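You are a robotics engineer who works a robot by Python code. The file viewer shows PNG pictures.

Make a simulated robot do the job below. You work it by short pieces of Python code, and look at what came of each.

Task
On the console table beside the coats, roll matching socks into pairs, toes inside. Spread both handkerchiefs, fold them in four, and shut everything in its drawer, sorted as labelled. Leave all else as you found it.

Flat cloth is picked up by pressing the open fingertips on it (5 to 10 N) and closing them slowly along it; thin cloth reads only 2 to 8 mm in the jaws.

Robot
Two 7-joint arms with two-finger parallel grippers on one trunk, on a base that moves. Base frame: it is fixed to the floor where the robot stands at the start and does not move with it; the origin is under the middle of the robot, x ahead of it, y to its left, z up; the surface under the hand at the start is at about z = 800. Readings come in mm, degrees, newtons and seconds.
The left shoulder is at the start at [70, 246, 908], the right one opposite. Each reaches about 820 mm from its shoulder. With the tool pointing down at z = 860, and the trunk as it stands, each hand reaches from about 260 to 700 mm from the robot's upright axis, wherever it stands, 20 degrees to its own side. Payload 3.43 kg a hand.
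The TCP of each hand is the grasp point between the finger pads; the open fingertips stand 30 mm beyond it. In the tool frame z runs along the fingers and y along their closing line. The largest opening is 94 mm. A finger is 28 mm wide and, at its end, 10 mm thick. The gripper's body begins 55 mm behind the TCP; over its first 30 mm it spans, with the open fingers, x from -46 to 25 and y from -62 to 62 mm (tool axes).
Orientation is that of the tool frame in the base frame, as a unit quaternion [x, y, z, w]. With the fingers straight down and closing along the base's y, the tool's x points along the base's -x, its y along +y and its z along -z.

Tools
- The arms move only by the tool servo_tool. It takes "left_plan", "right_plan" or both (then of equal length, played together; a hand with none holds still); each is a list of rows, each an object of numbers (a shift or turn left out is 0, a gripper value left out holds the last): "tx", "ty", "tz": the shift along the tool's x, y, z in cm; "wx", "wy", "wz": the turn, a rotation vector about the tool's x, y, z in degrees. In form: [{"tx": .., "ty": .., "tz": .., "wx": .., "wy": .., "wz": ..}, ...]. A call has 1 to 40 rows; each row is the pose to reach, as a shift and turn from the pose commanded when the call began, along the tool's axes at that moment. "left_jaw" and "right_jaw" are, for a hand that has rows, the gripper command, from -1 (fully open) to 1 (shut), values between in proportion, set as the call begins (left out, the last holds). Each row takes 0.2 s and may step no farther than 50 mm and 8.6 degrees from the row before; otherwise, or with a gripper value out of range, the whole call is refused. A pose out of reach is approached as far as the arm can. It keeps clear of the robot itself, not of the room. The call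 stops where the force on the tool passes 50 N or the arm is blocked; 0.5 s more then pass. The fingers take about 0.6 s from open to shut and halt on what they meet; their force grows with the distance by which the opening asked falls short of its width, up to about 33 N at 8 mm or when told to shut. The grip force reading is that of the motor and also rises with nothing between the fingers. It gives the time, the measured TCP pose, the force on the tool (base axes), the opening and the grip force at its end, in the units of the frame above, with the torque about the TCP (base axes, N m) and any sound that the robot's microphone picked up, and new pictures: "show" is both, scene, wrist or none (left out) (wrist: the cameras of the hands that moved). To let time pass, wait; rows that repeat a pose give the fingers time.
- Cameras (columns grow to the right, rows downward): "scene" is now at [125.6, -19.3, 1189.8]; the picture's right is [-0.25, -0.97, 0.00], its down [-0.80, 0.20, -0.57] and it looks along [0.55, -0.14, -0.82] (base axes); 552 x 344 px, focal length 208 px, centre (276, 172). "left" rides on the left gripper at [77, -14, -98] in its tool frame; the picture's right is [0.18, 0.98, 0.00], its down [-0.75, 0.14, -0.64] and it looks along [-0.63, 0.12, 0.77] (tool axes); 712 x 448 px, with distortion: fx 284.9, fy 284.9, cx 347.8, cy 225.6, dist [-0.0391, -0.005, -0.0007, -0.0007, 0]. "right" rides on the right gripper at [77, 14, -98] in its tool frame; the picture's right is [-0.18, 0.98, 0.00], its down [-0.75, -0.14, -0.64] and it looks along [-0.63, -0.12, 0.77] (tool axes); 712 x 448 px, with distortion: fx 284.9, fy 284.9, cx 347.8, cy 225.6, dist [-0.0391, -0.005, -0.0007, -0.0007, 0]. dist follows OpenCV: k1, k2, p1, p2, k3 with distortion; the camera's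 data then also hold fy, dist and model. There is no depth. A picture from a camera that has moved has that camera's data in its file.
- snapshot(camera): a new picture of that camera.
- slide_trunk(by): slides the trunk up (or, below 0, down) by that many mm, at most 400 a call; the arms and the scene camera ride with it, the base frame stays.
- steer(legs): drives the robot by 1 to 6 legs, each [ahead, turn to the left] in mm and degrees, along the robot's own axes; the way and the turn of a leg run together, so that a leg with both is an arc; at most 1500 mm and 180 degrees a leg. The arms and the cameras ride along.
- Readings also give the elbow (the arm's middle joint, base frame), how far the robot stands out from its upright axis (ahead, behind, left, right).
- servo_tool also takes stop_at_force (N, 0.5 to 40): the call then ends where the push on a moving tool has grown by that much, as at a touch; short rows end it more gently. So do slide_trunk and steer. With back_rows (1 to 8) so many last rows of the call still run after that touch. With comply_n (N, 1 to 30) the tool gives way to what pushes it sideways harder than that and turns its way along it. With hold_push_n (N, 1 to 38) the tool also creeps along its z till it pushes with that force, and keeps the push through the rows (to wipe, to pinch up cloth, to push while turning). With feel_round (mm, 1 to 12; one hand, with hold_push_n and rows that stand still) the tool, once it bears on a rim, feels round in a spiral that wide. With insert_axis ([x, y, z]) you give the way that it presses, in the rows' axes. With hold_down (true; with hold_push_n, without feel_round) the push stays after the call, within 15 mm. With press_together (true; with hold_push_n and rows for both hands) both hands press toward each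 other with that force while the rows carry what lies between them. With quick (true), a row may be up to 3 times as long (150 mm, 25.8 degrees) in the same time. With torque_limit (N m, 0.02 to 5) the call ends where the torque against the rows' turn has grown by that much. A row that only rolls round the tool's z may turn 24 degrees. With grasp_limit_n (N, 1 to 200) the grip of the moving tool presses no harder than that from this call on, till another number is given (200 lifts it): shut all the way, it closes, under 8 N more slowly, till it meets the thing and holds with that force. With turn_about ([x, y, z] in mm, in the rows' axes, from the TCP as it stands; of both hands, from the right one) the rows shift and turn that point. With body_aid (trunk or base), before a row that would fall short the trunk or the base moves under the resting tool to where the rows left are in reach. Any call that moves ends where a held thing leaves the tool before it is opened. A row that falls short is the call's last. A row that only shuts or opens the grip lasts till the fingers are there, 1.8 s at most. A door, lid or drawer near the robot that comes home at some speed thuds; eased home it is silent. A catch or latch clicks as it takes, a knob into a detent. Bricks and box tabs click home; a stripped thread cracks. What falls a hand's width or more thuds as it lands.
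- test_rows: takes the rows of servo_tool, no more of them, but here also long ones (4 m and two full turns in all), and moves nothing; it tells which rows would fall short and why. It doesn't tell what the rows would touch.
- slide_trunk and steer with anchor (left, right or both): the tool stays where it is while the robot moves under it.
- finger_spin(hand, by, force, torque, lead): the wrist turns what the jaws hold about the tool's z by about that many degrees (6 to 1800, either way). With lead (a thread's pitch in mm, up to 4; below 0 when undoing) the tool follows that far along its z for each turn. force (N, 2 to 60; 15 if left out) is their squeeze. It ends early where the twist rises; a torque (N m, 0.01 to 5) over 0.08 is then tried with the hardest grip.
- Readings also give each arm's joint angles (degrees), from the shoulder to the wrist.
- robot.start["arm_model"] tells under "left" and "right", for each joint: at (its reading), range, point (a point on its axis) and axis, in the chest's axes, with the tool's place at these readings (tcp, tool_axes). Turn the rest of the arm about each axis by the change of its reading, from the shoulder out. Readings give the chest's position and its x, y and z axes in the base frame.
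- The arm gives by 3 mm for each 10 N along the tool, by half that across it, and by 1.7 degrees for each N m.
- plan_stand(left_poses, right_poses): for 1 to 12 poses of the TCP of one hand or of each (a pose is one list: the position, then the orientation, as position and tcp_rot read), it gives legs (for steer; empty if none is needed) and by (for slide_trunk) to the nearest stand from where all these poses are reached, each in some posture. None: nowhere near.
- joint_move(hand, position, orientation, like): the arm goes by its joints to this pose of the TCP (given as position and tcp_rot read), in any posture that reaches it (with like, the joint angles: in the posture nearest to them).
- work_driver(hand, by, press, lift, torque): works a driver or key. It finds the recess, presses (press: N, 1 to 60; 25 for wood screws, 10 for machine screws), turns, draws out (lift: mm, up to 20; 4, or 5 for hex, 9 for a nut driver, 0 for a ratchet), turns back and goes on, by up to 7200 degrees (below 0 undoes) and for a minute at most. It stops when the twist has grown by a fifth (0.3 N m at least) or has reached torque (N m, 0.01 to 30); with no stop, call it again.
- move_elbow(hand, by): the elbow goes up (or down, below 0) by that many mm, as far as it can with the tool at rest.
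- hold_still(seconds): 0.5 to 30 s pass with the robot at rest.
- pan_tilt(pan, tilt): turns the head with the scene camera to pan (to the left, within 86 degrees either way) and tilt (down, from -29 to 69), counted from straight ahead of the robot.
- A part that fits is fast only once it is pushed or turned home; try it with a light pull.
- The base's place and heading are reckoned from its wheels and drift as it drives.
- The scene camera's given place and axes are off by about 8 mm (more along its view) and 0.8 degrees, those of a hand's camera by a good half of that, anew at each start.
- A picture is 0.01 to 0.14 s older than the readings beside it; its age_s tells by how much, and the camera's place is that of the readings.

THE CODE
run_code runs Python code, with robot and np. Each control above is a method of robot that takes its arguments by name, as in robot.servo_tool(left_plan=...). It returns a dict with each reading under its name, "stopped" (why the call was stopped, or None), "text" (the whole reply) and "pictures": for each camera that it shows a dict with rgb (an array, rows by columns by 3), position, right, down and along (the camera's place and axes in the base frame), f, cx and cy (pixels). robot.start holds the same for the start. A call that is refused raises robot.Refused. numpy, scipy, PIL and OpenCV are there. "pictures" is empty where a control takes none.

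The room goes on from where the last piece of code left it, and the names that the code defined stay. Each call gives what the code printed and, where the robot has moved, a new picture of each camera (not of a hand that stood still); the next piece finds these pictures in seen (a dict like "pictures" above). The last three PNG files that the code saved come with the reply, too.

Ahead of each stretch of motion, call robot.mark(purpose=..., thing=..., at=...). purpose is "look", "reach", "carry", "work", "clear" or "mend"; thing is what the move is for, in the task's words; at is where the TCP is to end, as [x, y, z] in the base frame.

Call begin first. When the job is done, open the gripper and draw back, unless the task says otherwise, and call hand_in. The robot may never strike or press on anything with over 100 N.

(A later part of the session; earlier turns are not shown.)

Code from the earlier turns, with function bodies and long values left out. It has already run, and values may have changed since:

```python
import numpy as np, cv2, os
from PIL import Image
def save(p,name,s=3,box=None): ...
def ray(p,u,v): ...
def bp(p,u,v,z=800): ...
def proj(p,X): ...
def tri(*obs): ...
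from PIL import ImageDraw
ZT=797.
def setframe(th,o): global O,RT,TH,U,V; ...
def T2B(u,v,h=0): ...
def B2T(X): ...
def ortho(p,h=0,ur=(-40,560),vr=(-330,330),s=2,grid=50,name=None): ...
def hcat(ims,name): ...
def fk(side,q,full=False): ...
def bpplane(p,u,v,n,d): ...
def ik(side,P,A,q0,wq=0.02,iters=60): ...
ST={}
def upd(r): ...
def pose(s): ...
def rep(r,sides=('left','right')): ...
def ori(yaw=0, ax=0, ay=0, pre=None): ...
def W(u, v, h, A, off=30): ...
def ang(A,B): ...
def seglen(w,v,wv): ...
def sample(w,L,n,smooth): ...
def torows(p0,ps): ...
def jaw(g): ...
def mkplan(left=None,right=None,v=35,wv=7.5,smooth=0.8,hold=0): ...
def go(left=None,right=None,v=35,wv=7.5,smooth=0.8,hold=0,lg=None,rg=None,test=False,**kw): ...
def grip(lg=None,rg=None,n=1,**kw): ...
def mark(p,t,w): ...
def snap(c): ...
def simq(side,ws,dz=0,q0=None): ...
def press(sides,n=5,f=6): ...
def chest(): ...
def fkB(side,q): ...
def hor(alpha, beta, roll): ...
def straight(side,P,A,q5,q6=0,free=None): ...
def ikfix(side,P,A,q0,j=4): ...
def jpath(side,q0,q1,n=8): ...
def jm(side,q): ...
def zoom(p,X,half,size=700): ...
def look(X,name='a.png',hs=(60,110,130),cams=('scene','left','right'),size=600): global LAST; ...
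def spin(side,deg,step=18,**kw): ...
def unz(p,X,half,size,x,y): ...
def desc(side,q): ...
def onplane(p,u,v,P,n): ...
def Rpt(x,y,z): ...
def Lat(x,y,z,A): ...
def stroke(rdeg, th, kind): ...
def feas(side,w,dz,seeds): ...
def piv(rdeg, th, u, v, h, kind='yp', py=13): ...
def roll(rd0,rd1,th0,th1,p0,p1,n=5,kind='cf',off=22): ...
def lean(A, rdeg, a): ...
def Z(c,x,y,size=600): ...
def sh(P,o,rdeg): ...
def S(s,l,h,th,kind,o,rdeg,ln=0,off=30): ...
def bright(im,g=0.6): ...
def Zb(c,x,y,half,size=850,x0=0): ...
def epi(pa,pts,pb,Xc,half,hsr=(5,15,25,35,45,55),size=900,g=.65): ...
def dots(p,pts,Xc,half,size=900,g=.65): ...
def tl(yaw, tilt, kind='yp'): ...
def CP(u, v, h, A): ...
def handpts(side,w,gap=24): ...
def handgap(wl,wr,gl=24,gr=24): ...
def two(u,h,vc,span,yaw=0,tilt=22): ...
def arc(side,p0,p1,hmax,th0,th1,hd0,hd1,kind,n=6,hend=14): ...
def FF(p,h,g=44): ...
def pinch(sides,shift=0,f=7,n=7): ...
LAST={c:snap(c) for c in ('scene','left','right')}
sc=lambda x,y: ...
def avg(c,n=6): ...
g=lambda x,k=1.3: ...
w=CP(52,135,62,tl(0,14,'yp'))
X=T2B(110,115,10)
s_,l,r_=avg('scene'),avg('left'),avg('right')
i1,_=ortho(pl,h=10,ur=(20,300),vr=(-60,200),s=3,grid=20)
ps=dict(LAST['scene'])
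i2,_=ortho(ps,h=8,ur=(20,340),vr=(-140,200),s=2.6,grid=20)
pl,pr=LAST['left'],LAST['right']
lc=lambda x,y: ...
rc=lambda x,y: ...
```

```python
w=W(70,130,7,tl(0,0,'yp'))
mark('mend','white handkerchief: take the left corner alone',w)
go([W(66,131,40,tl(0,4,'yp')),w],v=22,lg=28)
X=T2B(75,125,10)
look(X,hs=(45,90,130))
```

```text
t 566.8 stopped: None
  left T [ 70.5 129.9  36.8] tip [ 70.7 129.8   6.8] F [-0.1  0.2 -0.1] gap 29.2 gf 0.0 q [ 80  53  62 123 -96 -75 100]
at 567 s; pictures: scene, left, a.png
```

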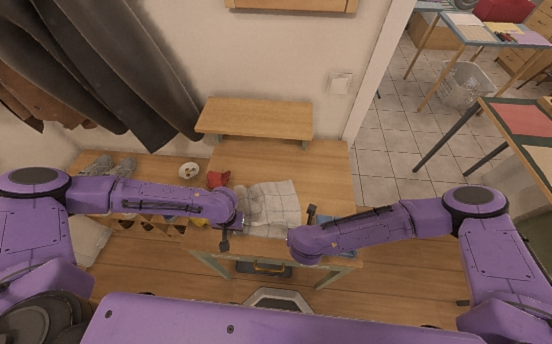

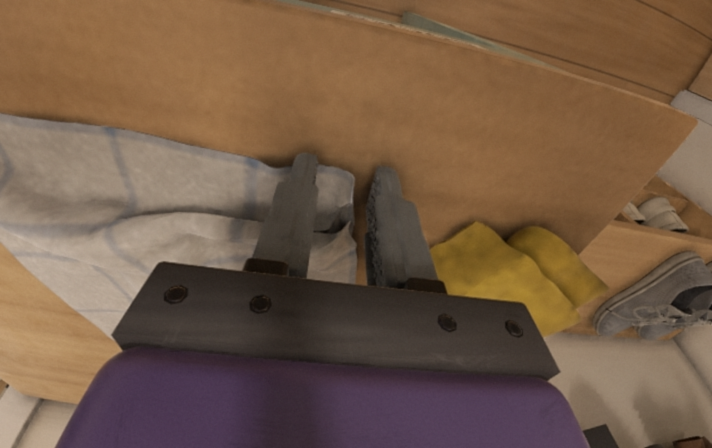

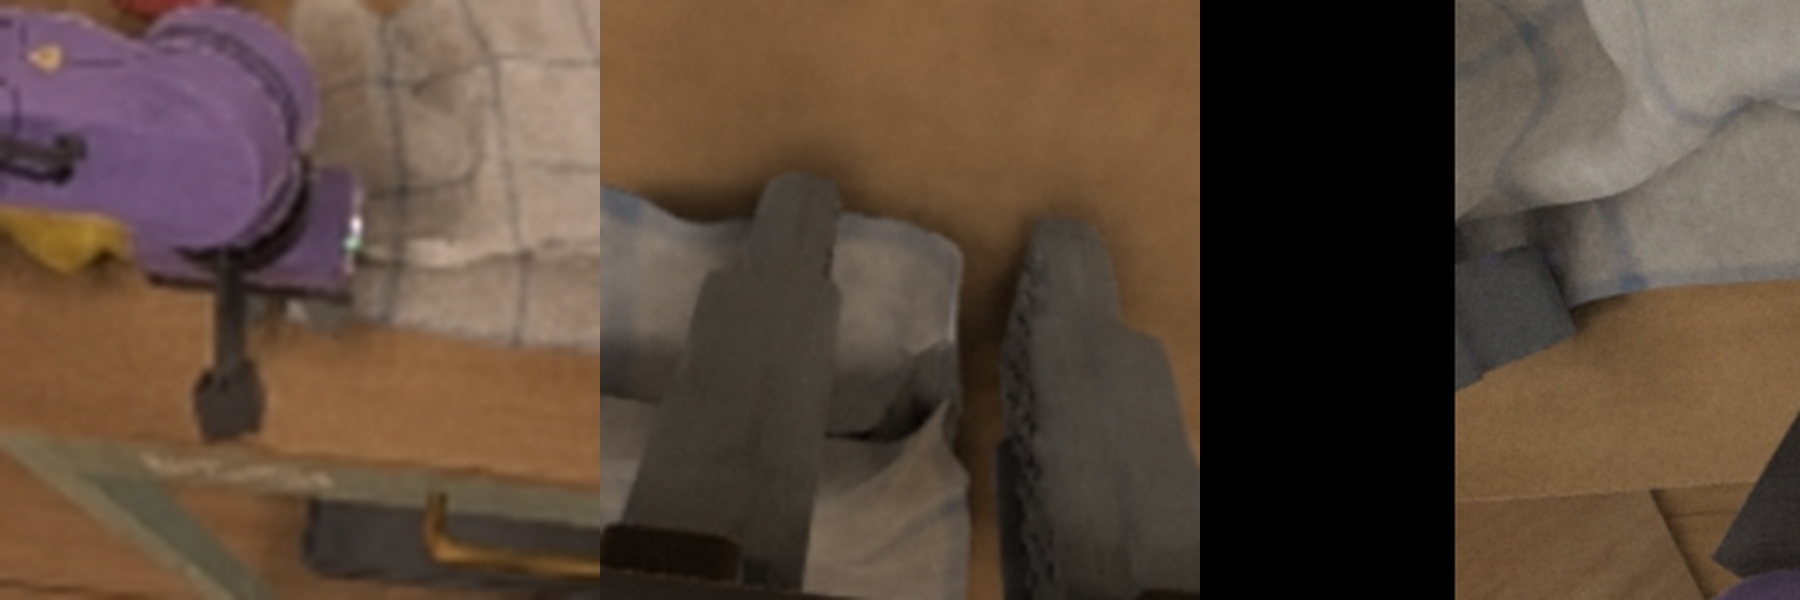

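```python
for n,a,b in [('pleat tip',(740,480),(945,400)),('corner',(745,400),(955,340)),('dk',(700,410),(915,350)),('bend',(745,265),(958,255))]:
    Xp,e=tri((pl,220+a[0]/6,80+a[1]/6),Z('left',*b));print(n,B2T(Xp),np.round(e,1))
im=Image.fromarray(g(avg('left'),1.7)).crop((280,130,420,270)).resize((980,980),Image.LANCZOS);d=ImageDraw.Draw(im)
for u in (56,70,84):
    q=(proj(LAST['left'],[T2B(u,130,h) for h in (5,15,25)])-[280,130])*7
    for x,y in q:d.ellipse([x-4,y-4,x+4,y+4],outline='cyan')
im.save('a.png')
```

```text
pleat tip [ 19.5 124.6 103.1] [2.8 2.8]
corner [ 32.5 127.8  78.7] [1.7 1.7]
dk [ 49.4 125.7  60.1] [2.3 2.3]
bend [ 24.5 126.4  73. ] [0.4 0.4]
at 567 s; pictures: a.png
```

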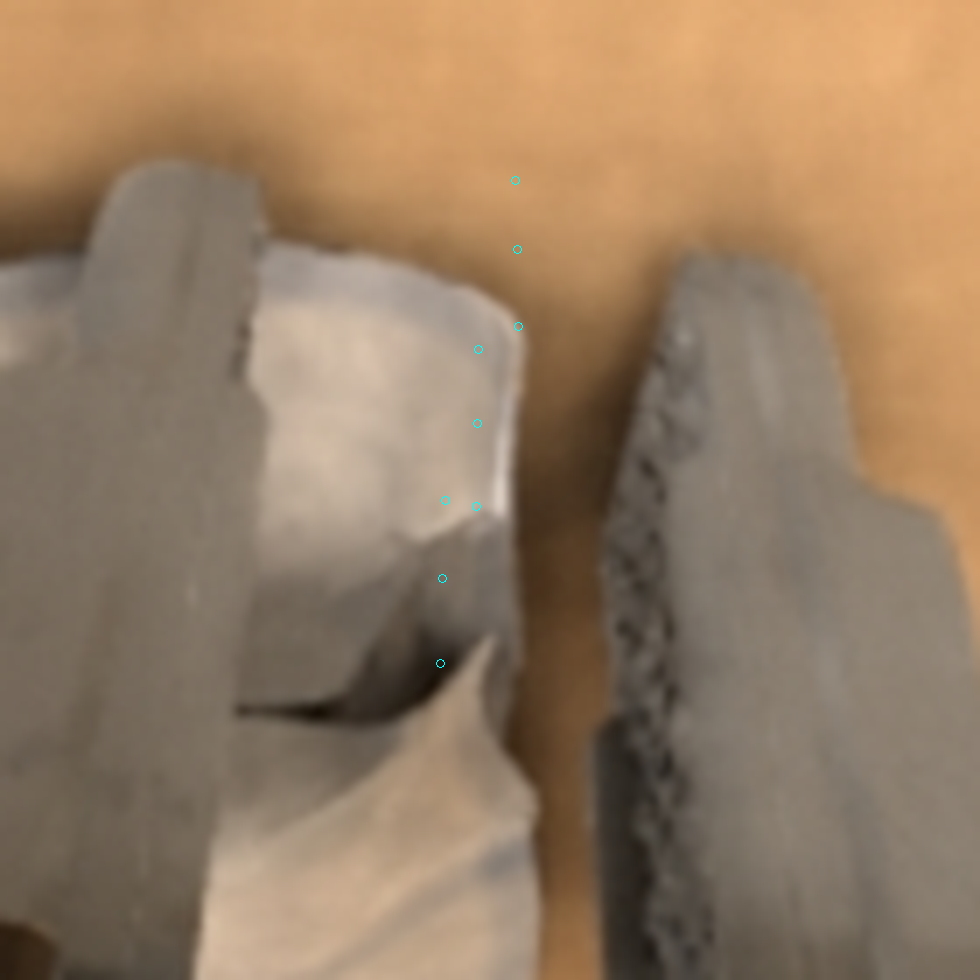

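```python
go([W(68,130,5,tl(0,0,'yp'))],v=20)
press(['left'],3,6)
rep(robot.servo_tool(left_plan=[{'ty':-0.6*x} for x in [0.3,0.6,0.85,1,1,1]],left_jaw=1.0,hold_push_n=6,grasp_limit_n=24),['left'])
look(X,hs=(45,90,130))
```

```text
t 567.6 stopped: None
  left T [ 68.5 129.8  35.3] tip [ 68.4 129.9   5.3] F [ 0.3  0.6 -0.2] gap 29.2 gf 0.0 q [ 80  52  62 123 -96 -76 100]
t 568.7 stopped: None
  left T [ 68.4 129.7  34.1] tip [ 68.4 129.6   4.1] F [-0.3  2.   8.5] gap 29.0 gf 0.1 q [ 80  52  61 122 -96 -75 100]
t 570.3 stopped: None
  left T [ 68.  123.9  34.1] tip [ 68.1 123.8   4.1] F [-0.8  2.5  8.3] gap 2.0 gf 20.7 q [ 80  51  61 122 -96 -75 101]
at 570 s; pictures: scene, left, a.png
```

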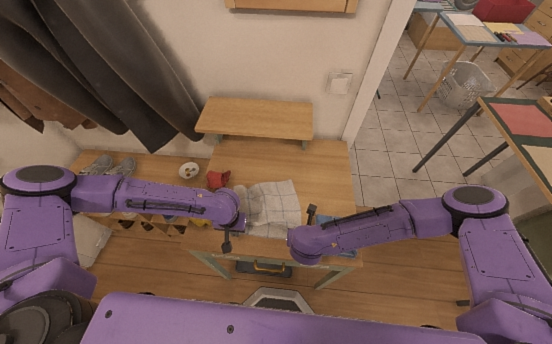

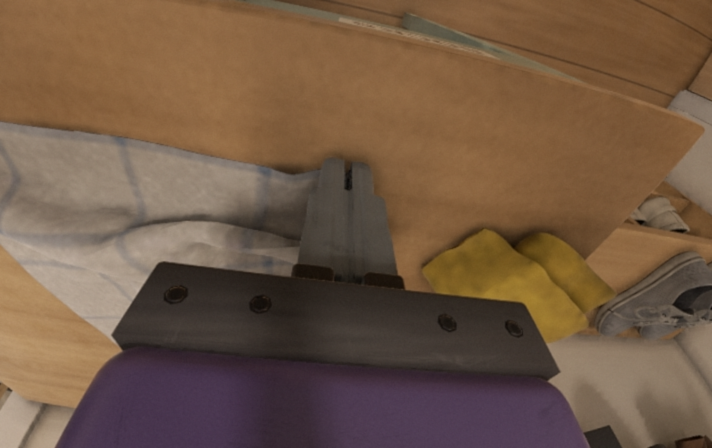

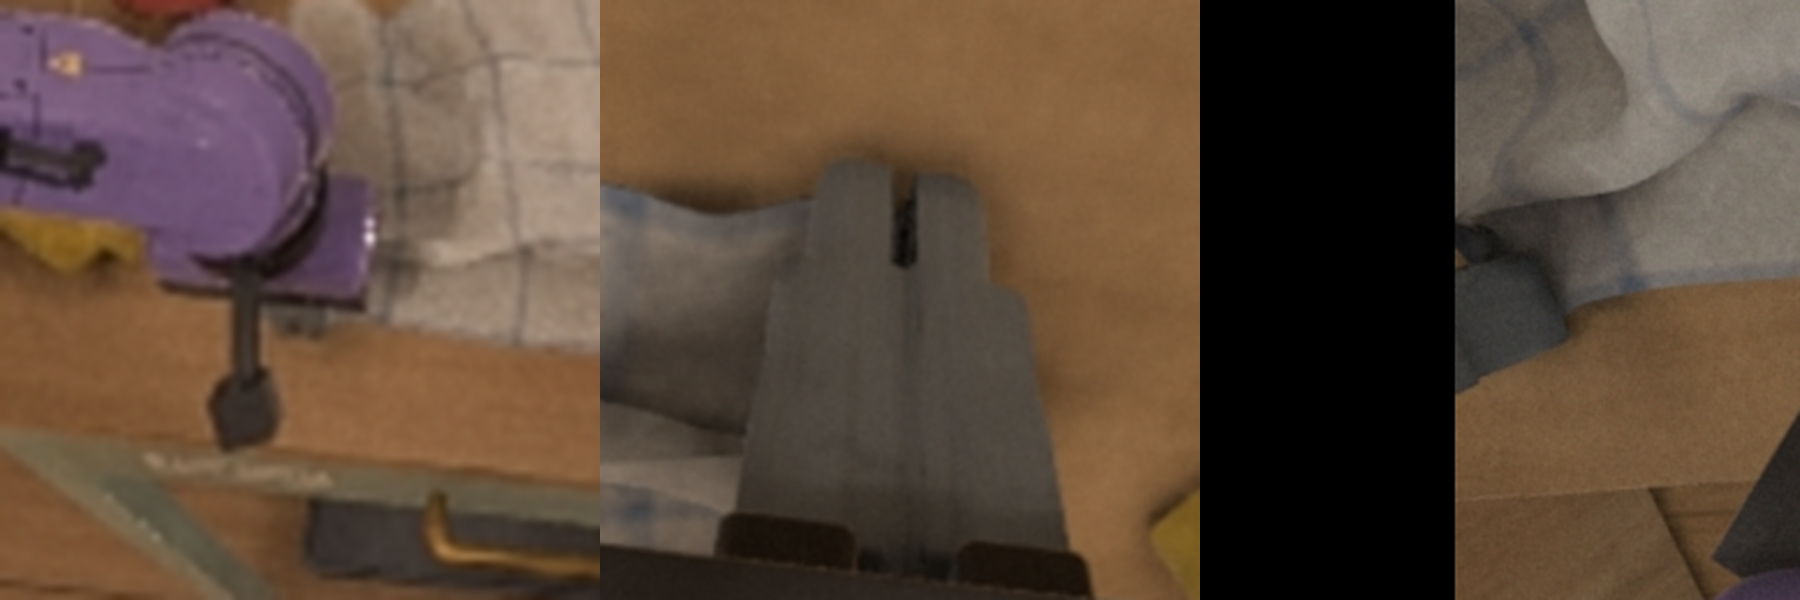

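```python
def two2(u,h,vc,span,tL,tR):
    return W(u,vc+span/2,h,tl(0,tL,'yp')),CP(u,vc-span/2,h,tl(0,tR,'yn'))
P=[two2(75,50,12,225,0,22),two2(130,150,12,225,-4,14),two2(215,240,12,225,-8,6),two2(262,290,12,225,-10,4)]
simq('left',[p[0] for p in P]);simq('right',[p[1] for p in P])
mark('mend','white handkerchief: let the pleat drop out',P[-1][0])
go([p[0] for p in P],[p[1] for p in P],v=32,wv=8)
X=T2B(260,14,200)
look(X,hs=(70,220,220))
```

```text
left [ 86  54  63 126 -88 -80 101] err 0 0 elbow [-16.4 417.6 406.1] wrist [ 75.  124.5 270. ]
left [ 98  52  70 119 -61 -93  94] err 0 0 elbow [ -8.7 411.3 452.1] wrist [145.2 124.5 369.5]
left [ 106   42   74   96  -38 -107   86] err 0 0 elbow [ 20.  371.4 489.1] wrist [245.5 124.5 458. ]
left [ 109   33   75   79  -27 -118   83] err 0 0 elbow [ 38.2 334.6 507.9] wrist [300.1 124.5 506.7]
right [ 79  30  66 126  14  94  80] err 0 0 elbow [  43.9 -414.3  370.4] wrist [   4.1 -100.5  257.6]
right [ 89  34  79 121  40  96  61] err 0 0 elbow [  44.1 -428.4  422.9] wrist [  88.6 -100.5  365.5]
right [ 98  28  85  97  58 104  36] err 0 0 elbow [  55.  -401.5  466.1] wrist [ 203.9 -100.5  459.2]
right [103  22  85  81  63 109  24] err 0 0 elbow [  61.2 -371.6  491.7] wrist [ 258.6 -100.5  509.4]
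t 573.5 stopped: None
  left T [268.2 124.3 316. ] tip [262.9 124.2 286.5] F [ 0.2  0.2 -0.8] gap 2.0 gf 20.1 q [ 108   33   75   79  -28 -118   83]
  right T [ 270.8 -100.4  320.1] tip [ 273.1 -100.2  290.2] F [0.4 0.  0. ] gap 1.8 gf 19.8 q [103  22  85  82  63 109  24]
    left off by 3.7 mm 0.3 deg
at 576 s; pictures: scene, right, left, a.png
```

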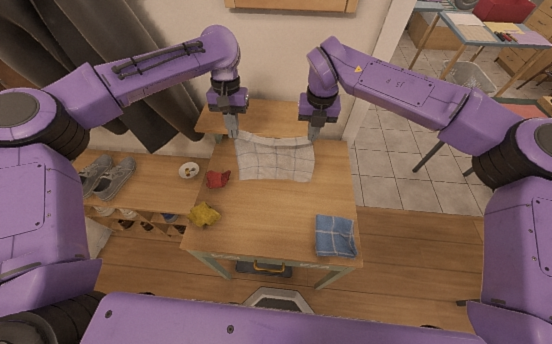

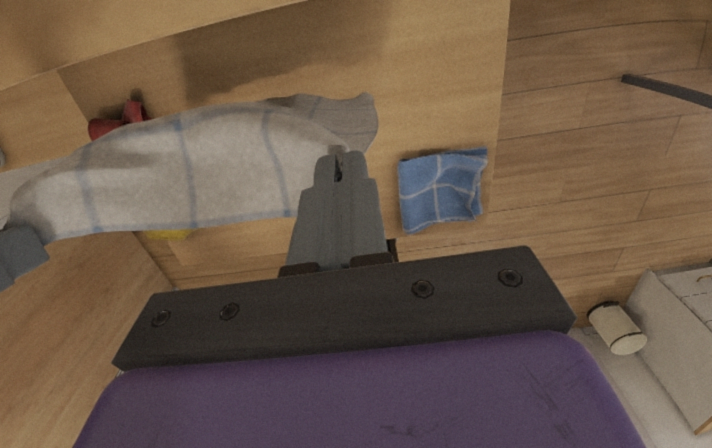

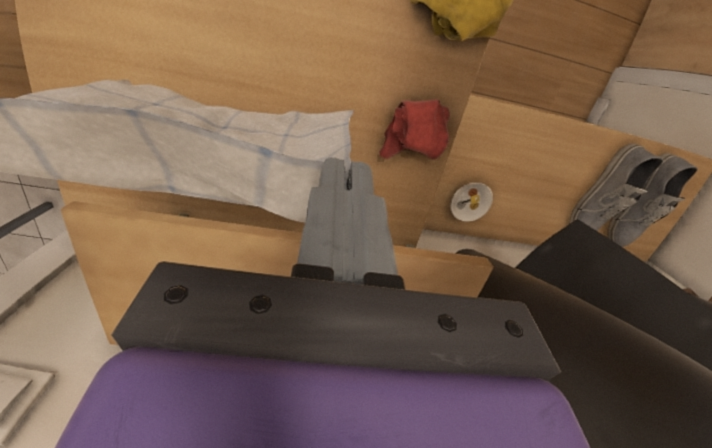

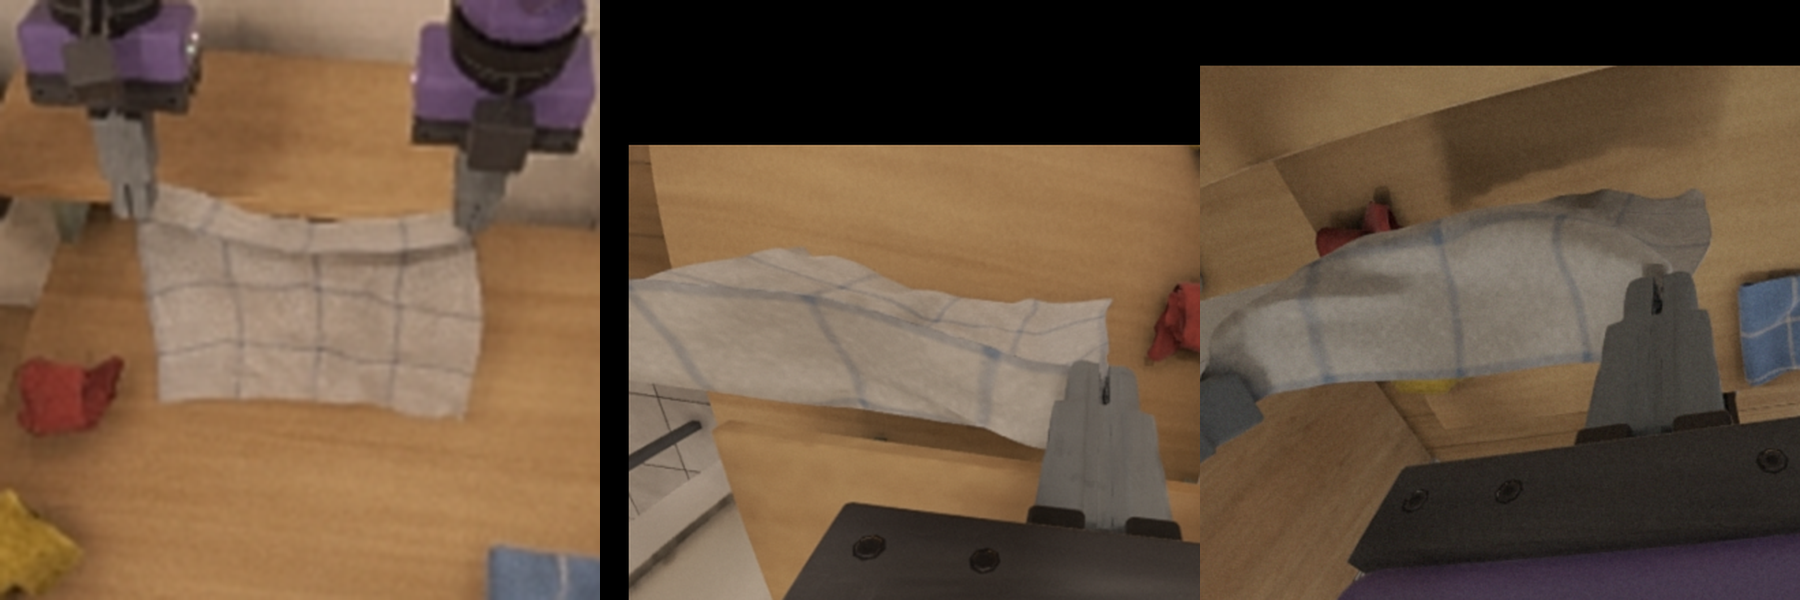

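```python
for n,obs in dict(bl=[Z('scene',160,401),Z('left',1110,300)],br=[Z('scene',463,416),Z('right',1698,190)]).items():
    Xp,e=tri(*obs);print(n,B2T(Xp),np.round(e,1))
print(ST['left_tcp_rot'] if 'left_tcp_rot' in ST else list(ST.keys()))
```

```text
bl [263.9  87.3 114.6] [10.4 10.4]
br [275.3 -66.4 108. ] [15.9 15.9]
[0.178, 0.98, 0.015, -0.088]
at 576 s; pictures: none, as the robot has not moved
```

```python
def look(X_,name='a.png',hs=(60,110,130),cams=('scene','left','right'),size=600):
    global LAST,X
    globals()['hs']=hs;X=X_
    LAST={c:snap(c) for c in cams}
    hcat([zoom(LAST[c],X,h,size) for c,h in zip(cams,hs)],name)
hs=(70,220,220)
for n,obs in dict(bl=[Z('scene',160,401),Z('left',1110,300)],br=[Z('scene',463,416),Z('right',1698,190)]).items():
    Xp,e=tri(*obs);print(n,B2T(Xp),np.round(e,1))
```

```text
bl [262.2 141.5  41.2] [2.8 2.8]
br [ 271.7 -122.4   41.7] [2.6 2.6]
at 576 s; pictures: none, as the robot has not moved
```

```python
def two3(u,h,vc,span,tL,tR):
    return W(u-4,vc+span/2,h+3,tl(0,tL,'yp')),CP(u,vc-span/2,h,tl(0,tR,'yn'))
P=[two3(298,268,13,225,-4,14),two3(272,226,13,225,0,20),two3(165,120,13,225,4,24),two3(85,42,13,226,6,24),two3(58,16,13,227,6,24),two3(45,9,13,228,4,24),two3(36,7,13,229,2,24)]
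simq('left',[p[0] for p in P[-3:]]);
mark('work','white handkerchief: spread it on the table',P[-1][0])
go([p[0] for p in P],[p[1] for p in P],v=28,wv=8)
look(T2B(165,14,10),hs=(70,220,220))
```

```text
left [  81   55   59  130 -105  -77  109] err 0 0 elbow [-23.3 421.7 388.4] wrist [ 31.  126.6 237.8]
left [  80   54   58  131 -105  -77  109] err 0 0 elbow [-23.8 421.5 385.1] wrist [ 25.7 127.1 231.4]
left [  80   54   58  131 -103  -77  108] err 0 0 elbow [-24.1 421.6 384.6] wrist [ 24.4 127.6 229.8]
t 580.0 stopped: None
  left T [ 31.1 127.5  39.9] tip [ 32.2 127.7   9.9] F [0.1 0.  0. ] gap 2.0 gf 19.9 q [  82   54   57  131 -103  -76  109]
  right T [  34.6 -104.    40.3] tip [  46.6 -104.2   12.8] F [ 1.4 -0.4  0.8] gap 1.8 gf 19.8 q [ 74  27  59 127   2  96  87]
    right off by 3.2 mm 0.6 deg
at 580 s; pictures: scene, right, left, a.png
```

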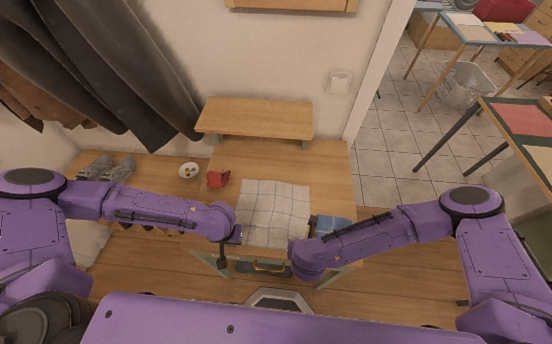

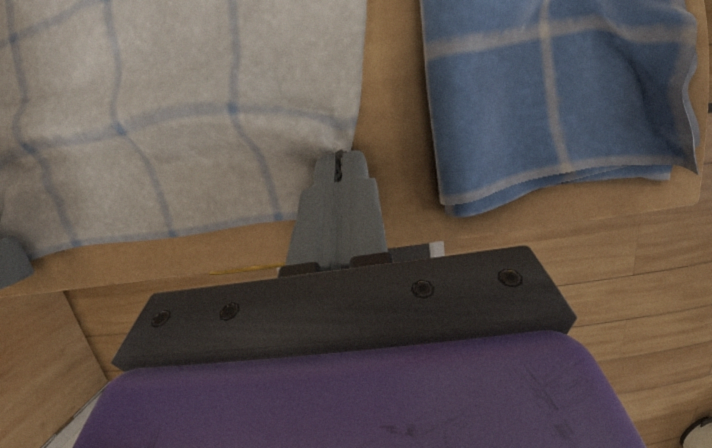

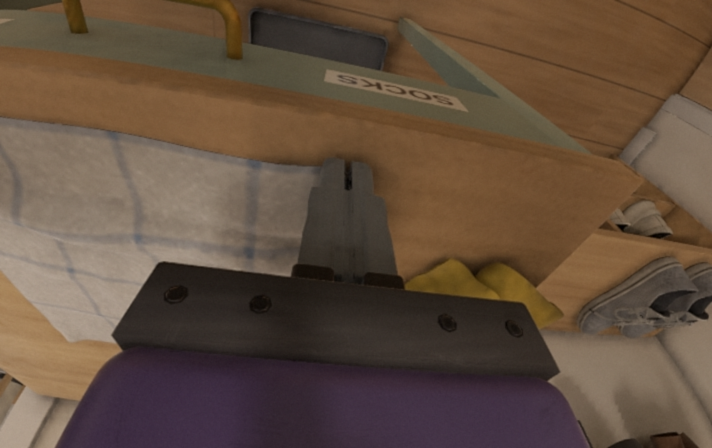

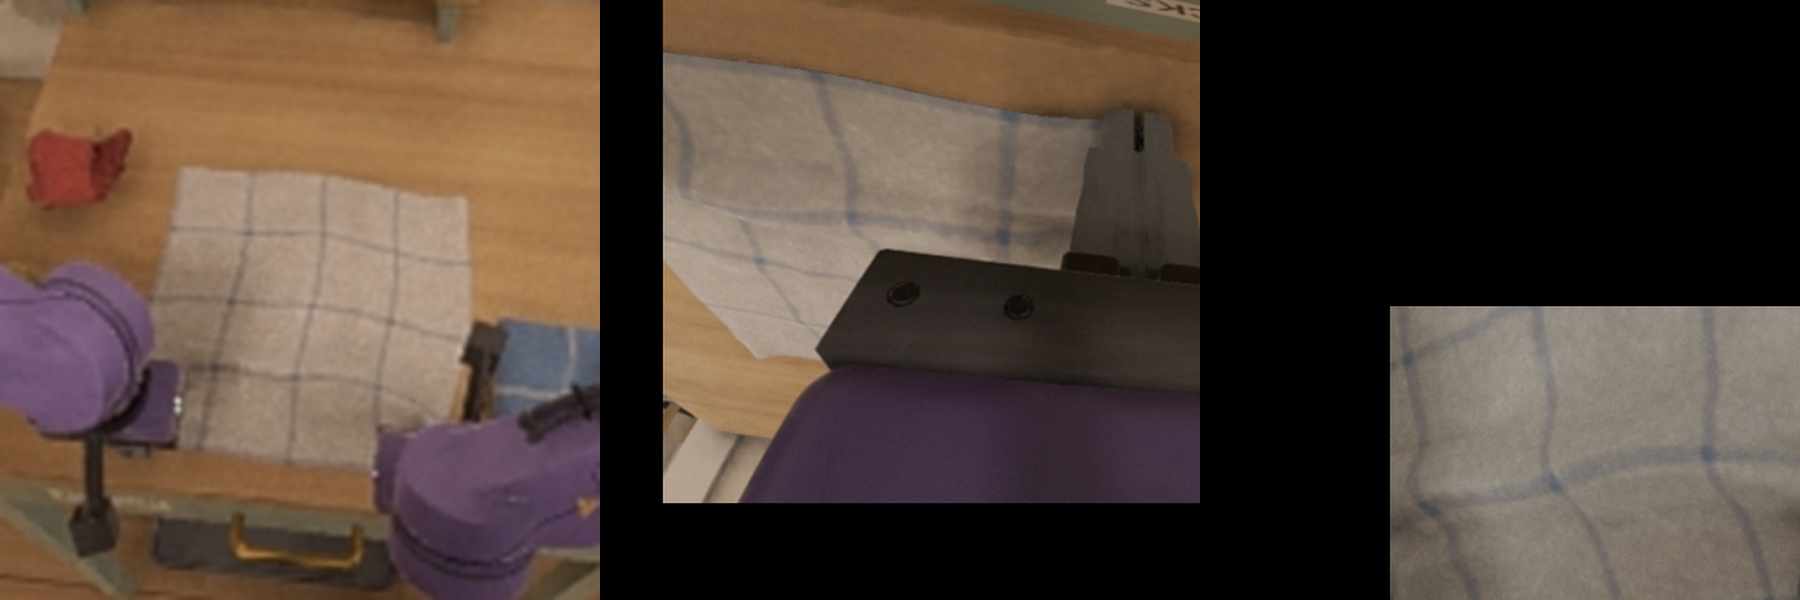

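```python
import linecache
ps=dict(LAST['scene']);ps['rgb']=g(avg('scene'),1.15)
i1,_=ortho(ps,h=5,ur=(0,340),vr=(-170,200),s=2.6,grid=20)
i2,_=ortho(LAST['right'],h=5,ur=(0,200),vr=(-200,100),s=3,grid=20)
hcat([i1,bright(i2,.8)],'a.png')
```

```text
at 580 s; pictures: a.png
```

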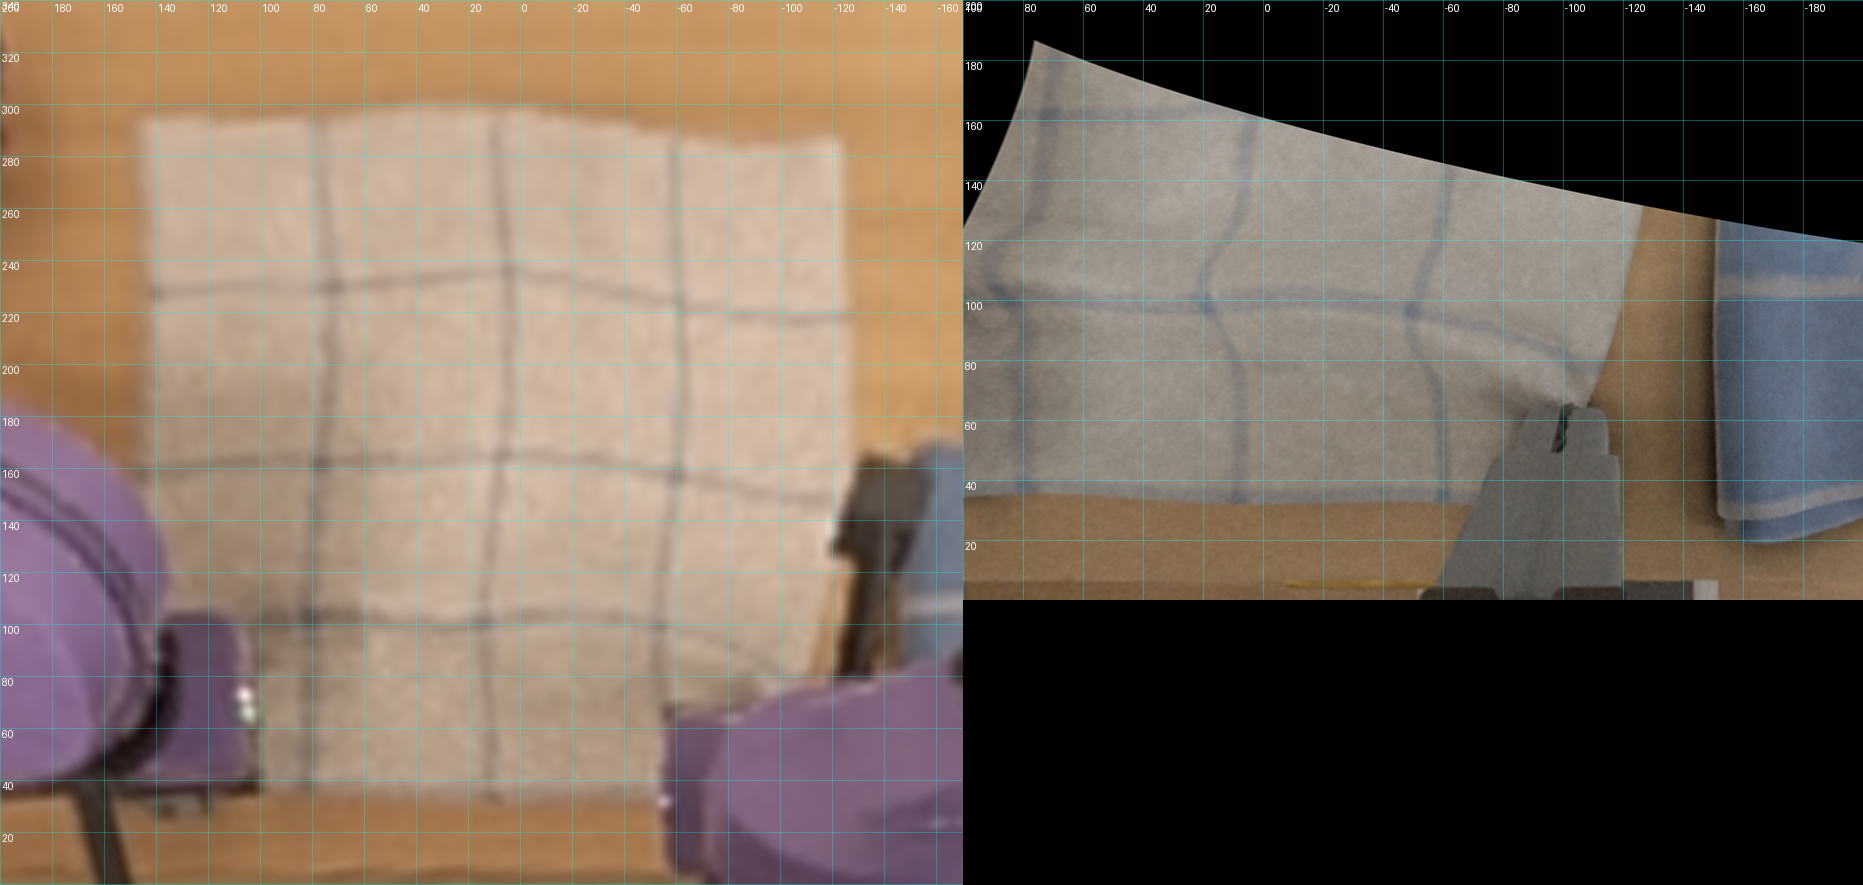

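```python
AL=stroke(0,0,'yp');AR=stroke(-2,0,'yn')
L1=[W(40,138,8.6,tl(0,0,'yp')),W(44,156,8.6,tl(0,0,'yp'))]
R1=[CP(36,-113,8.4,tl(0,12,'yn')),W(46,-128,8.8,tl(0,2,'yn'))]
L2=[W(50,160,35,tl(0,0,'yp')),W(150,145,75,stroke(45,0,'yp')),W(270,126,50,AL)]
R2=[W(50,-126,38,tl(0,0,'yn')),W(150,-115,75,stroke(45,0,'yn')),W(263,-106,50,AR)]
simq('left',L1+L2);simq('right',R1+R2)
r=go(L1+L2,R1+R2,test=True)
if 'every row' in r['text']:
    mark('clear','white handkerchief (near corners)',L1[-1])
    grip(lg=14,rg=14)
    go(L1,R1,v=12,wv=6,smooth=0.4)
    mark('reach','white handkerchief (far corners)',W(274,126,6,AL))
    go(L2,R2,v=32,wv=8,lg=38,rg=38)
    LAST={c:snap(c) for c in ('scene','left','right')}
    ims=[ortho(LAST[c],h=5,ur=(0,340),vr=(-170,200),s=1.7,grid=20)[0] for c in ('scene','left','right')]
    hcat(ims,'a.png')
```

```text
left [ 82  55  57 128 -99 -75 103] err 0 0 elbow [-26.2 424.5 390.8] wrist [ 40.  138.  228.6]
left [ 83  59  57 128 -99 -74  99] err 0 0 elbow [-40.  435.7 394.3] wrist [ 44.  156.  228.6]
left [ 87  62  58 131 -94 -77  98] err 0 0 elbow [-48.4 443.1 406.3] wrist [ 50. 160. 255.]
left [ 91  52  66 115 -77 -81  43] err 0 0 elbow [ -8.1 412.2 423. ] wrist [149.9 145.  295. ]
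left [ 83  35  74  82 -70 -82 -18] err 0 0 elbow [ 42.8 342.  390.7] wrist [269.8 126.  270. ]
right [ 73  32  65 124  20  88  78] err 0 0 elbow [  31.9 -425.1  345.5] wrist [   2.2 -113.   225.1]
right [ 73  36  68 121  34  85  68] err 0 0 elbow [  23.5 -441.2  348.9] wrist [  38.3 -128.   228.7]
right [ 76  37  71 122  40  88  65] err 0 0 elbow [  26.5 -443.9  363.5] wrist [  50. -126.  258.]
right [ 75  33  84 106  45  96  91] err 0 0 elbow [  37.3 -424.4  361.4] wrist [ 150. -115.  295.]
right [ 70  19  92  74  43  97 118] err 0 0 elbow [  53.5 -360.7  334. ] wrist [ 263.  -106.1  270. ]
18 rows: every row is in reach
t 580.6 stopped: None
  left T [ 31.1 127.6  40. ] tip [ 32.1 127.8  10. ] F [0.4 0.1 0. ] gap 13.9 gf 0.1 q [  82   54   57  131 -103  -76  109]
  right T [  34.6 -104.    40.1] tip [  46.6 -104.2   12.6] F [ 0.9 -0.4  0.5] gap 13.9 gf 0.1 q [ 74  27  59 127   2  96  87]
t 582.4 stopped: None
  left T [ 44.4 156.1  38.7] tip [ 44.4 156.1   8.7] F [-0.5 -0.2 -0.5] gap 13.9 gf 0.0 q [ 82  59  58 128 -99 -74  99]
  right T [  45.3 -127.3   38.6] tip [  46.4 -127.2    8.6] F [ 0.4 -0.2 -0.8] gap 13.9 gf 0.2 q [ 73  36  68 121  34  84  68]
t 585.7 stopped: None
  left T [269.7 125.9  79.2] tip [269.7 126.   49.2] F [-0.1  0.5 -0.3] gap 38.0 gf 0.0 q [ 82  35  74  82 -70 -82 -18]
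  right T [ 262.7 -105.6   80. ] tip [ 262.6 -105.7   50. ] F [-0.1  0.1  0.1] gap 37.8 gf 0.1 q [ 70  19  92  74  43  97 118]
at 586 s; pictures: scene, right, left, a.png
```

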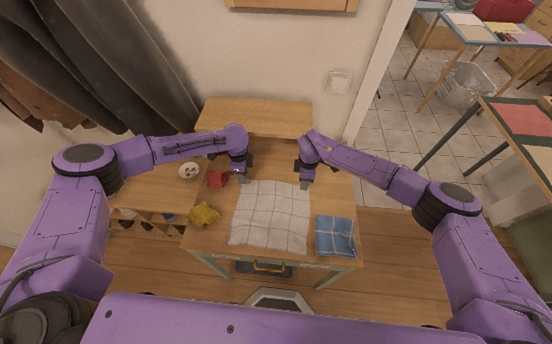

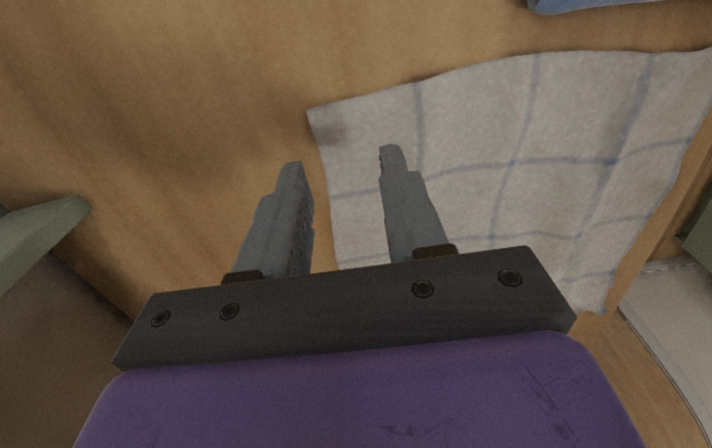

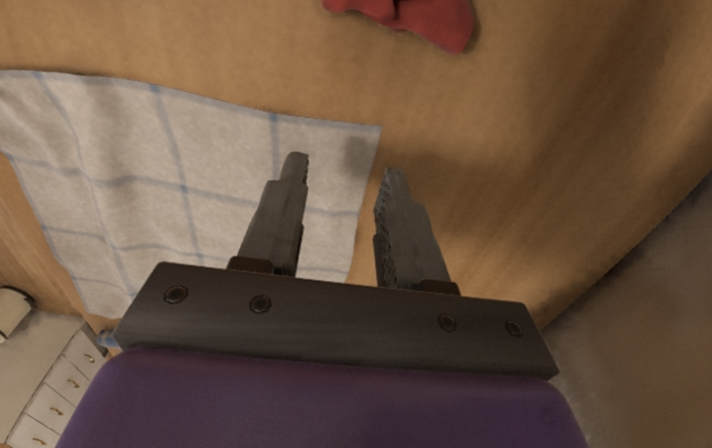

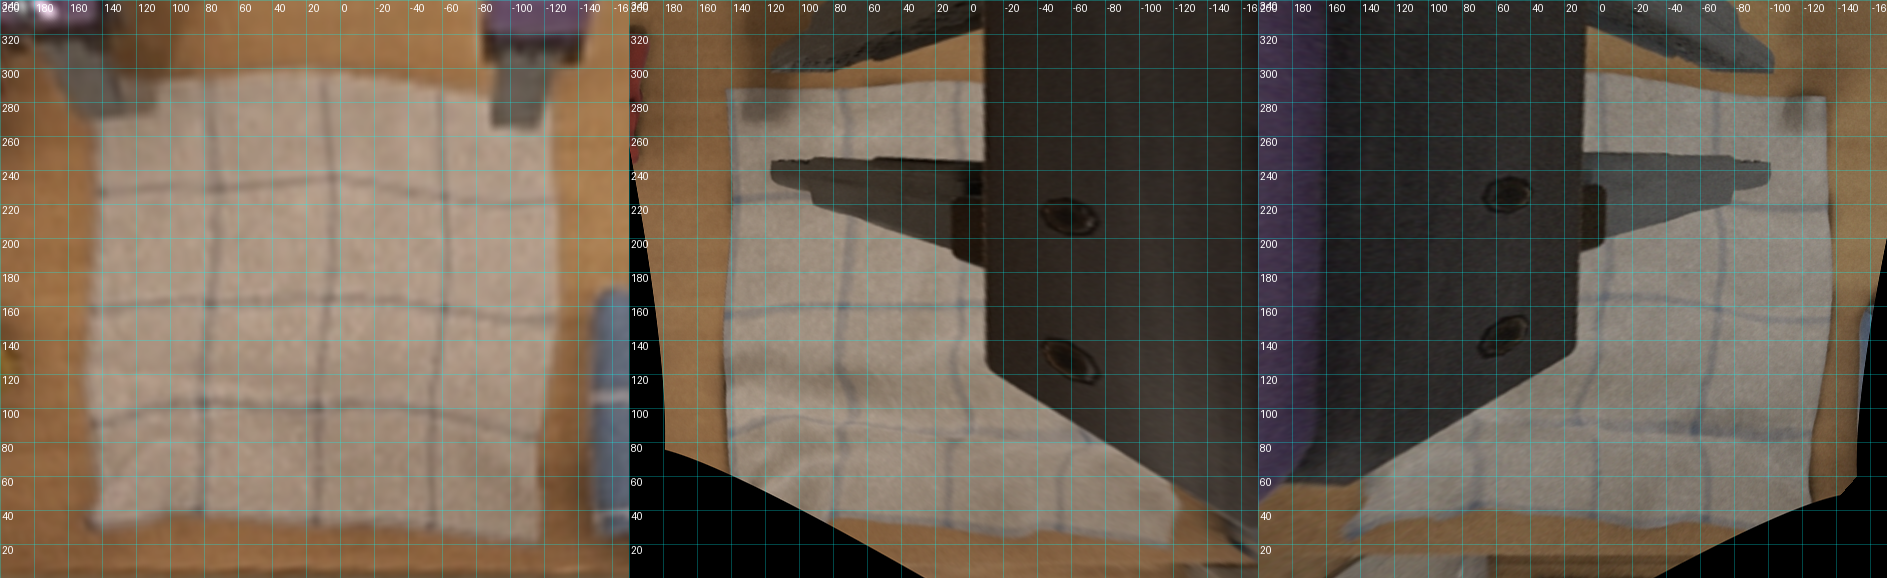

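```python
Lw=[W(265,127,24,AL),W(264,127,6,AL)];Rw=[W(260,-114,24,AR),W(259,-115,6,AR)]
go(Lw,Rw,v=20)
sg={s:float(np.sign(pose(s)[1][:,1]@U)) for s in ('left','right')}
def pinch(sides,shift=0,f=7,n=6,lim=24):
    for k in range(3):
        press(sides,3,f)
        if all(abs(ST[s+'_contact_force'][2])>f-2.5 for s in sides):break
    a={}
    for s in sides:
        d=shift[s] if isinstance(shift,dict) else shift
        a[s+'_plan']=[{'ty':d/10*x} for x in [0.3,0.6,0.85]+[1]*(n-3)];a[s+'_jaw']=1.0
    return rep(robot.servo_tool(**a,hold_push_n=f,grasp_limit_n=lim),sides)
pinch(('left','right'),{s:-6*sg[s] for s in sg},f=8,n=7)
LAST={c:snap(c) for c in ('scene','left','right')}
hcat([bright(zoom(LAST['left'],pose('left')[0],130,700),.8),bright(zoom(LAST['right'],pose('right')[0],130,700),.8)],'a.png')
```

```text
t 587.1 stopped: None
  left T [264.  126.4  36.5] tip [264.  126.4   6.5] F [-0.4  0.4  0.1] gap 38.0 gf 0.1 q [ 77  33  74  79 -75 -78 -19]
  right T [ 259.5 -115.1   35.9] tip [ 259.7 -114.9    5.9] F [-0.  -0.2  0.2] gap 37.8 gf 0.1 q [ 65  19  92  72  42  91 119]
t 587.9 stopped: None
  left T [264.1 126.5  34.2] tip [264.2 126.5   4.2] F [-0.5  1.3  9.8] gap 38.0 gf 0.2 q [ 77  33  74  78 -75 -77 -20]
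  right T [ 258.8 -114.9   34.6] tip [ 259.  -114.7    4.6] F [ 2.4 -1.1  9.1] gap 37.4 gf 0.0 q [ 65  19  92  71  42  91 119]
t 590.0 stopped: None
  left T [259.2 126.2  34.2] tip [259.3 126.1   4.2] F [1.9 0.5 7.5] gap 2.2 gf 20.2 q [ 77  34  74  80 -75 -77 -19]
  right T [ 253.5 -114.6   34.5] tip [ 253.5 -114.5    4.5] F [ 0.6 -0.7  8.2] gap 2.2 gf 20.2 q [ 65  20  92  72  42  91 120]
at 590 s; pictures: scene, right, left, a.png
```

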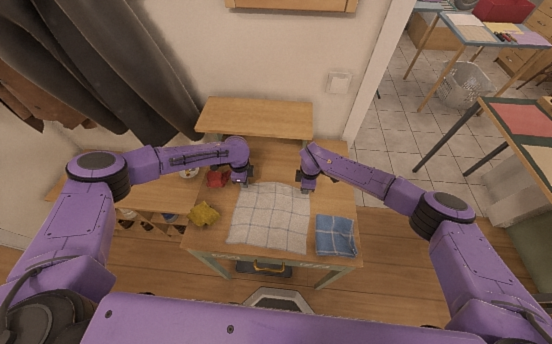

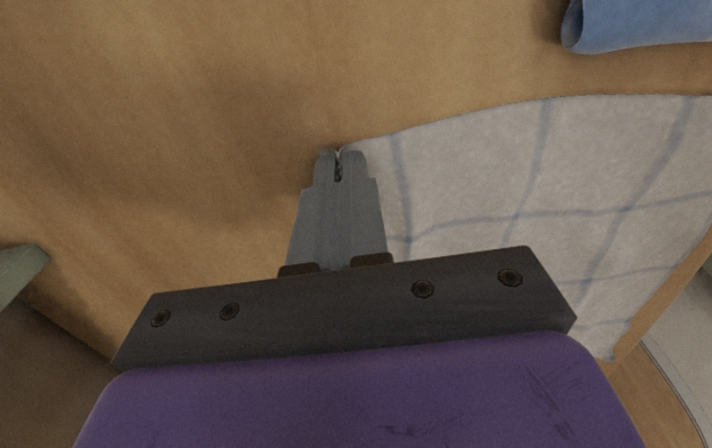

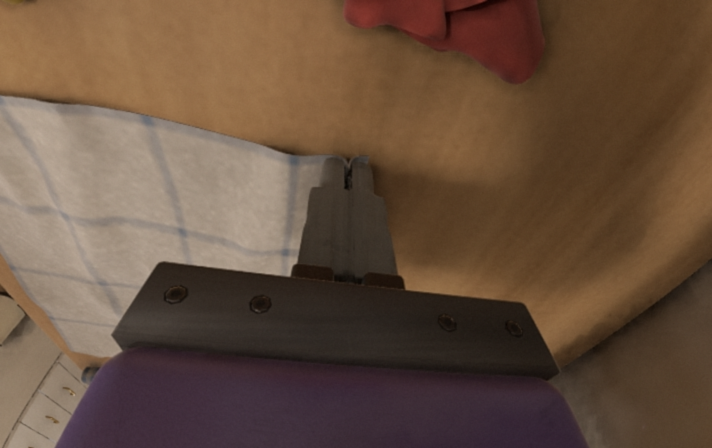

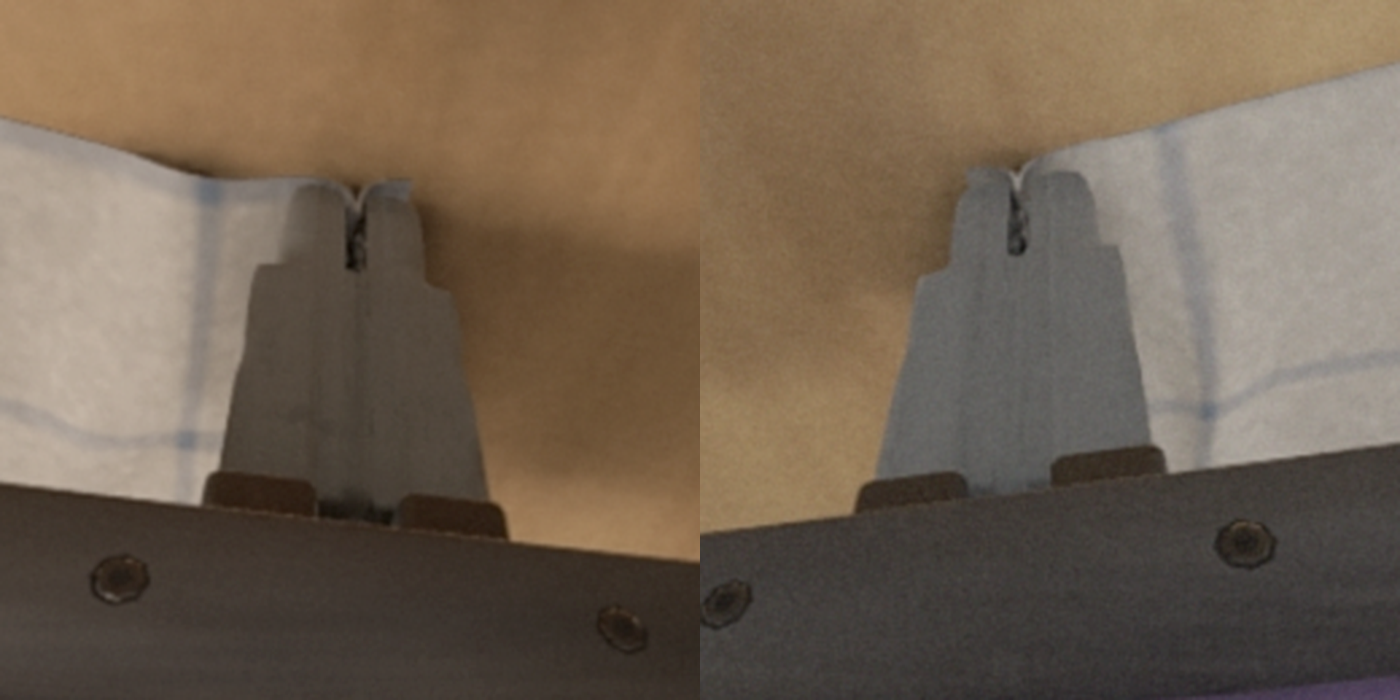

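```python
Lw=[W(252,126,26,stroke(0,-6,'yp'))]+arc('left',(252,126),(63,130),86,-6,-38,0,0,'yp',hend=19)
Rw=[W(246,-114,26,stroke(-2,-6,'yn'))]+arc('right',(246,-114),(57,-108),86,-6,-36,-2,-1,'yn',hend=19)
simq('left',Lw[-2:]);simq('right',Rw[-2:])
r=go(left=Lw,right=Rw,test=True)
if 'every row' in r['text']:
    mark('work','white handkerchief (first fold)',Lw[-1])
    go(left=Lw,right=Rw,v=24,wv=6)
    LAST={c:snap(c) for c in ('scene','left','right')}
    ims=[ortho(LAST[c],h=5,ur=(-10,240),vr=(-170,200),s=1.7,grid=20)[0] for c in ('scene','left','right')]
    hcat(ims,'b.png')
```

```text
left [  71   59   57  141 -148  -91   43] err 1 0 elbow [-53.4 436.1 361. ] wrist [-56.1 129.1 225. ]
left [  66   57   54  137 -156  -91   47] err 0 0 elbow [-51.4 428.9 343.9] wrist [-72.4 130.  192.3]
right [ 66  32  67 131 -18 111 166] err 0 0 elbow [  18.7 -422.4  314.2] wrist [ -56.9 -106.   230.4]
right [ 62  30  63 128 -24 110 169] err 0 0 elbow [  14.  -414.3  297.6] wrist [ -72.2 -105.7  197. ]
10 rows: every row is in reach
t 593.4 stopped: None
  left T [ 43.3 130.   39.9] tip [ 61.6 130.   16.1] F [-0.1 -0.6  0.9] gap 2.2 gf 20.1 q [  66   56   54  137 -156  -91   47]
  right T [  38.8 -108.5   39.3] tip [  56.4 -108.7   15. ] F [ 0.5 -0.2  1.7] gap 2.2 gf 19.6 q [ 50  34  73 128 -32 111 159]
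    left off by 3.0 mm 0.5 deg
    right off by 4.1 mm 0.2 deg
at 593 s; pictures: scene, right, left, b.png
```

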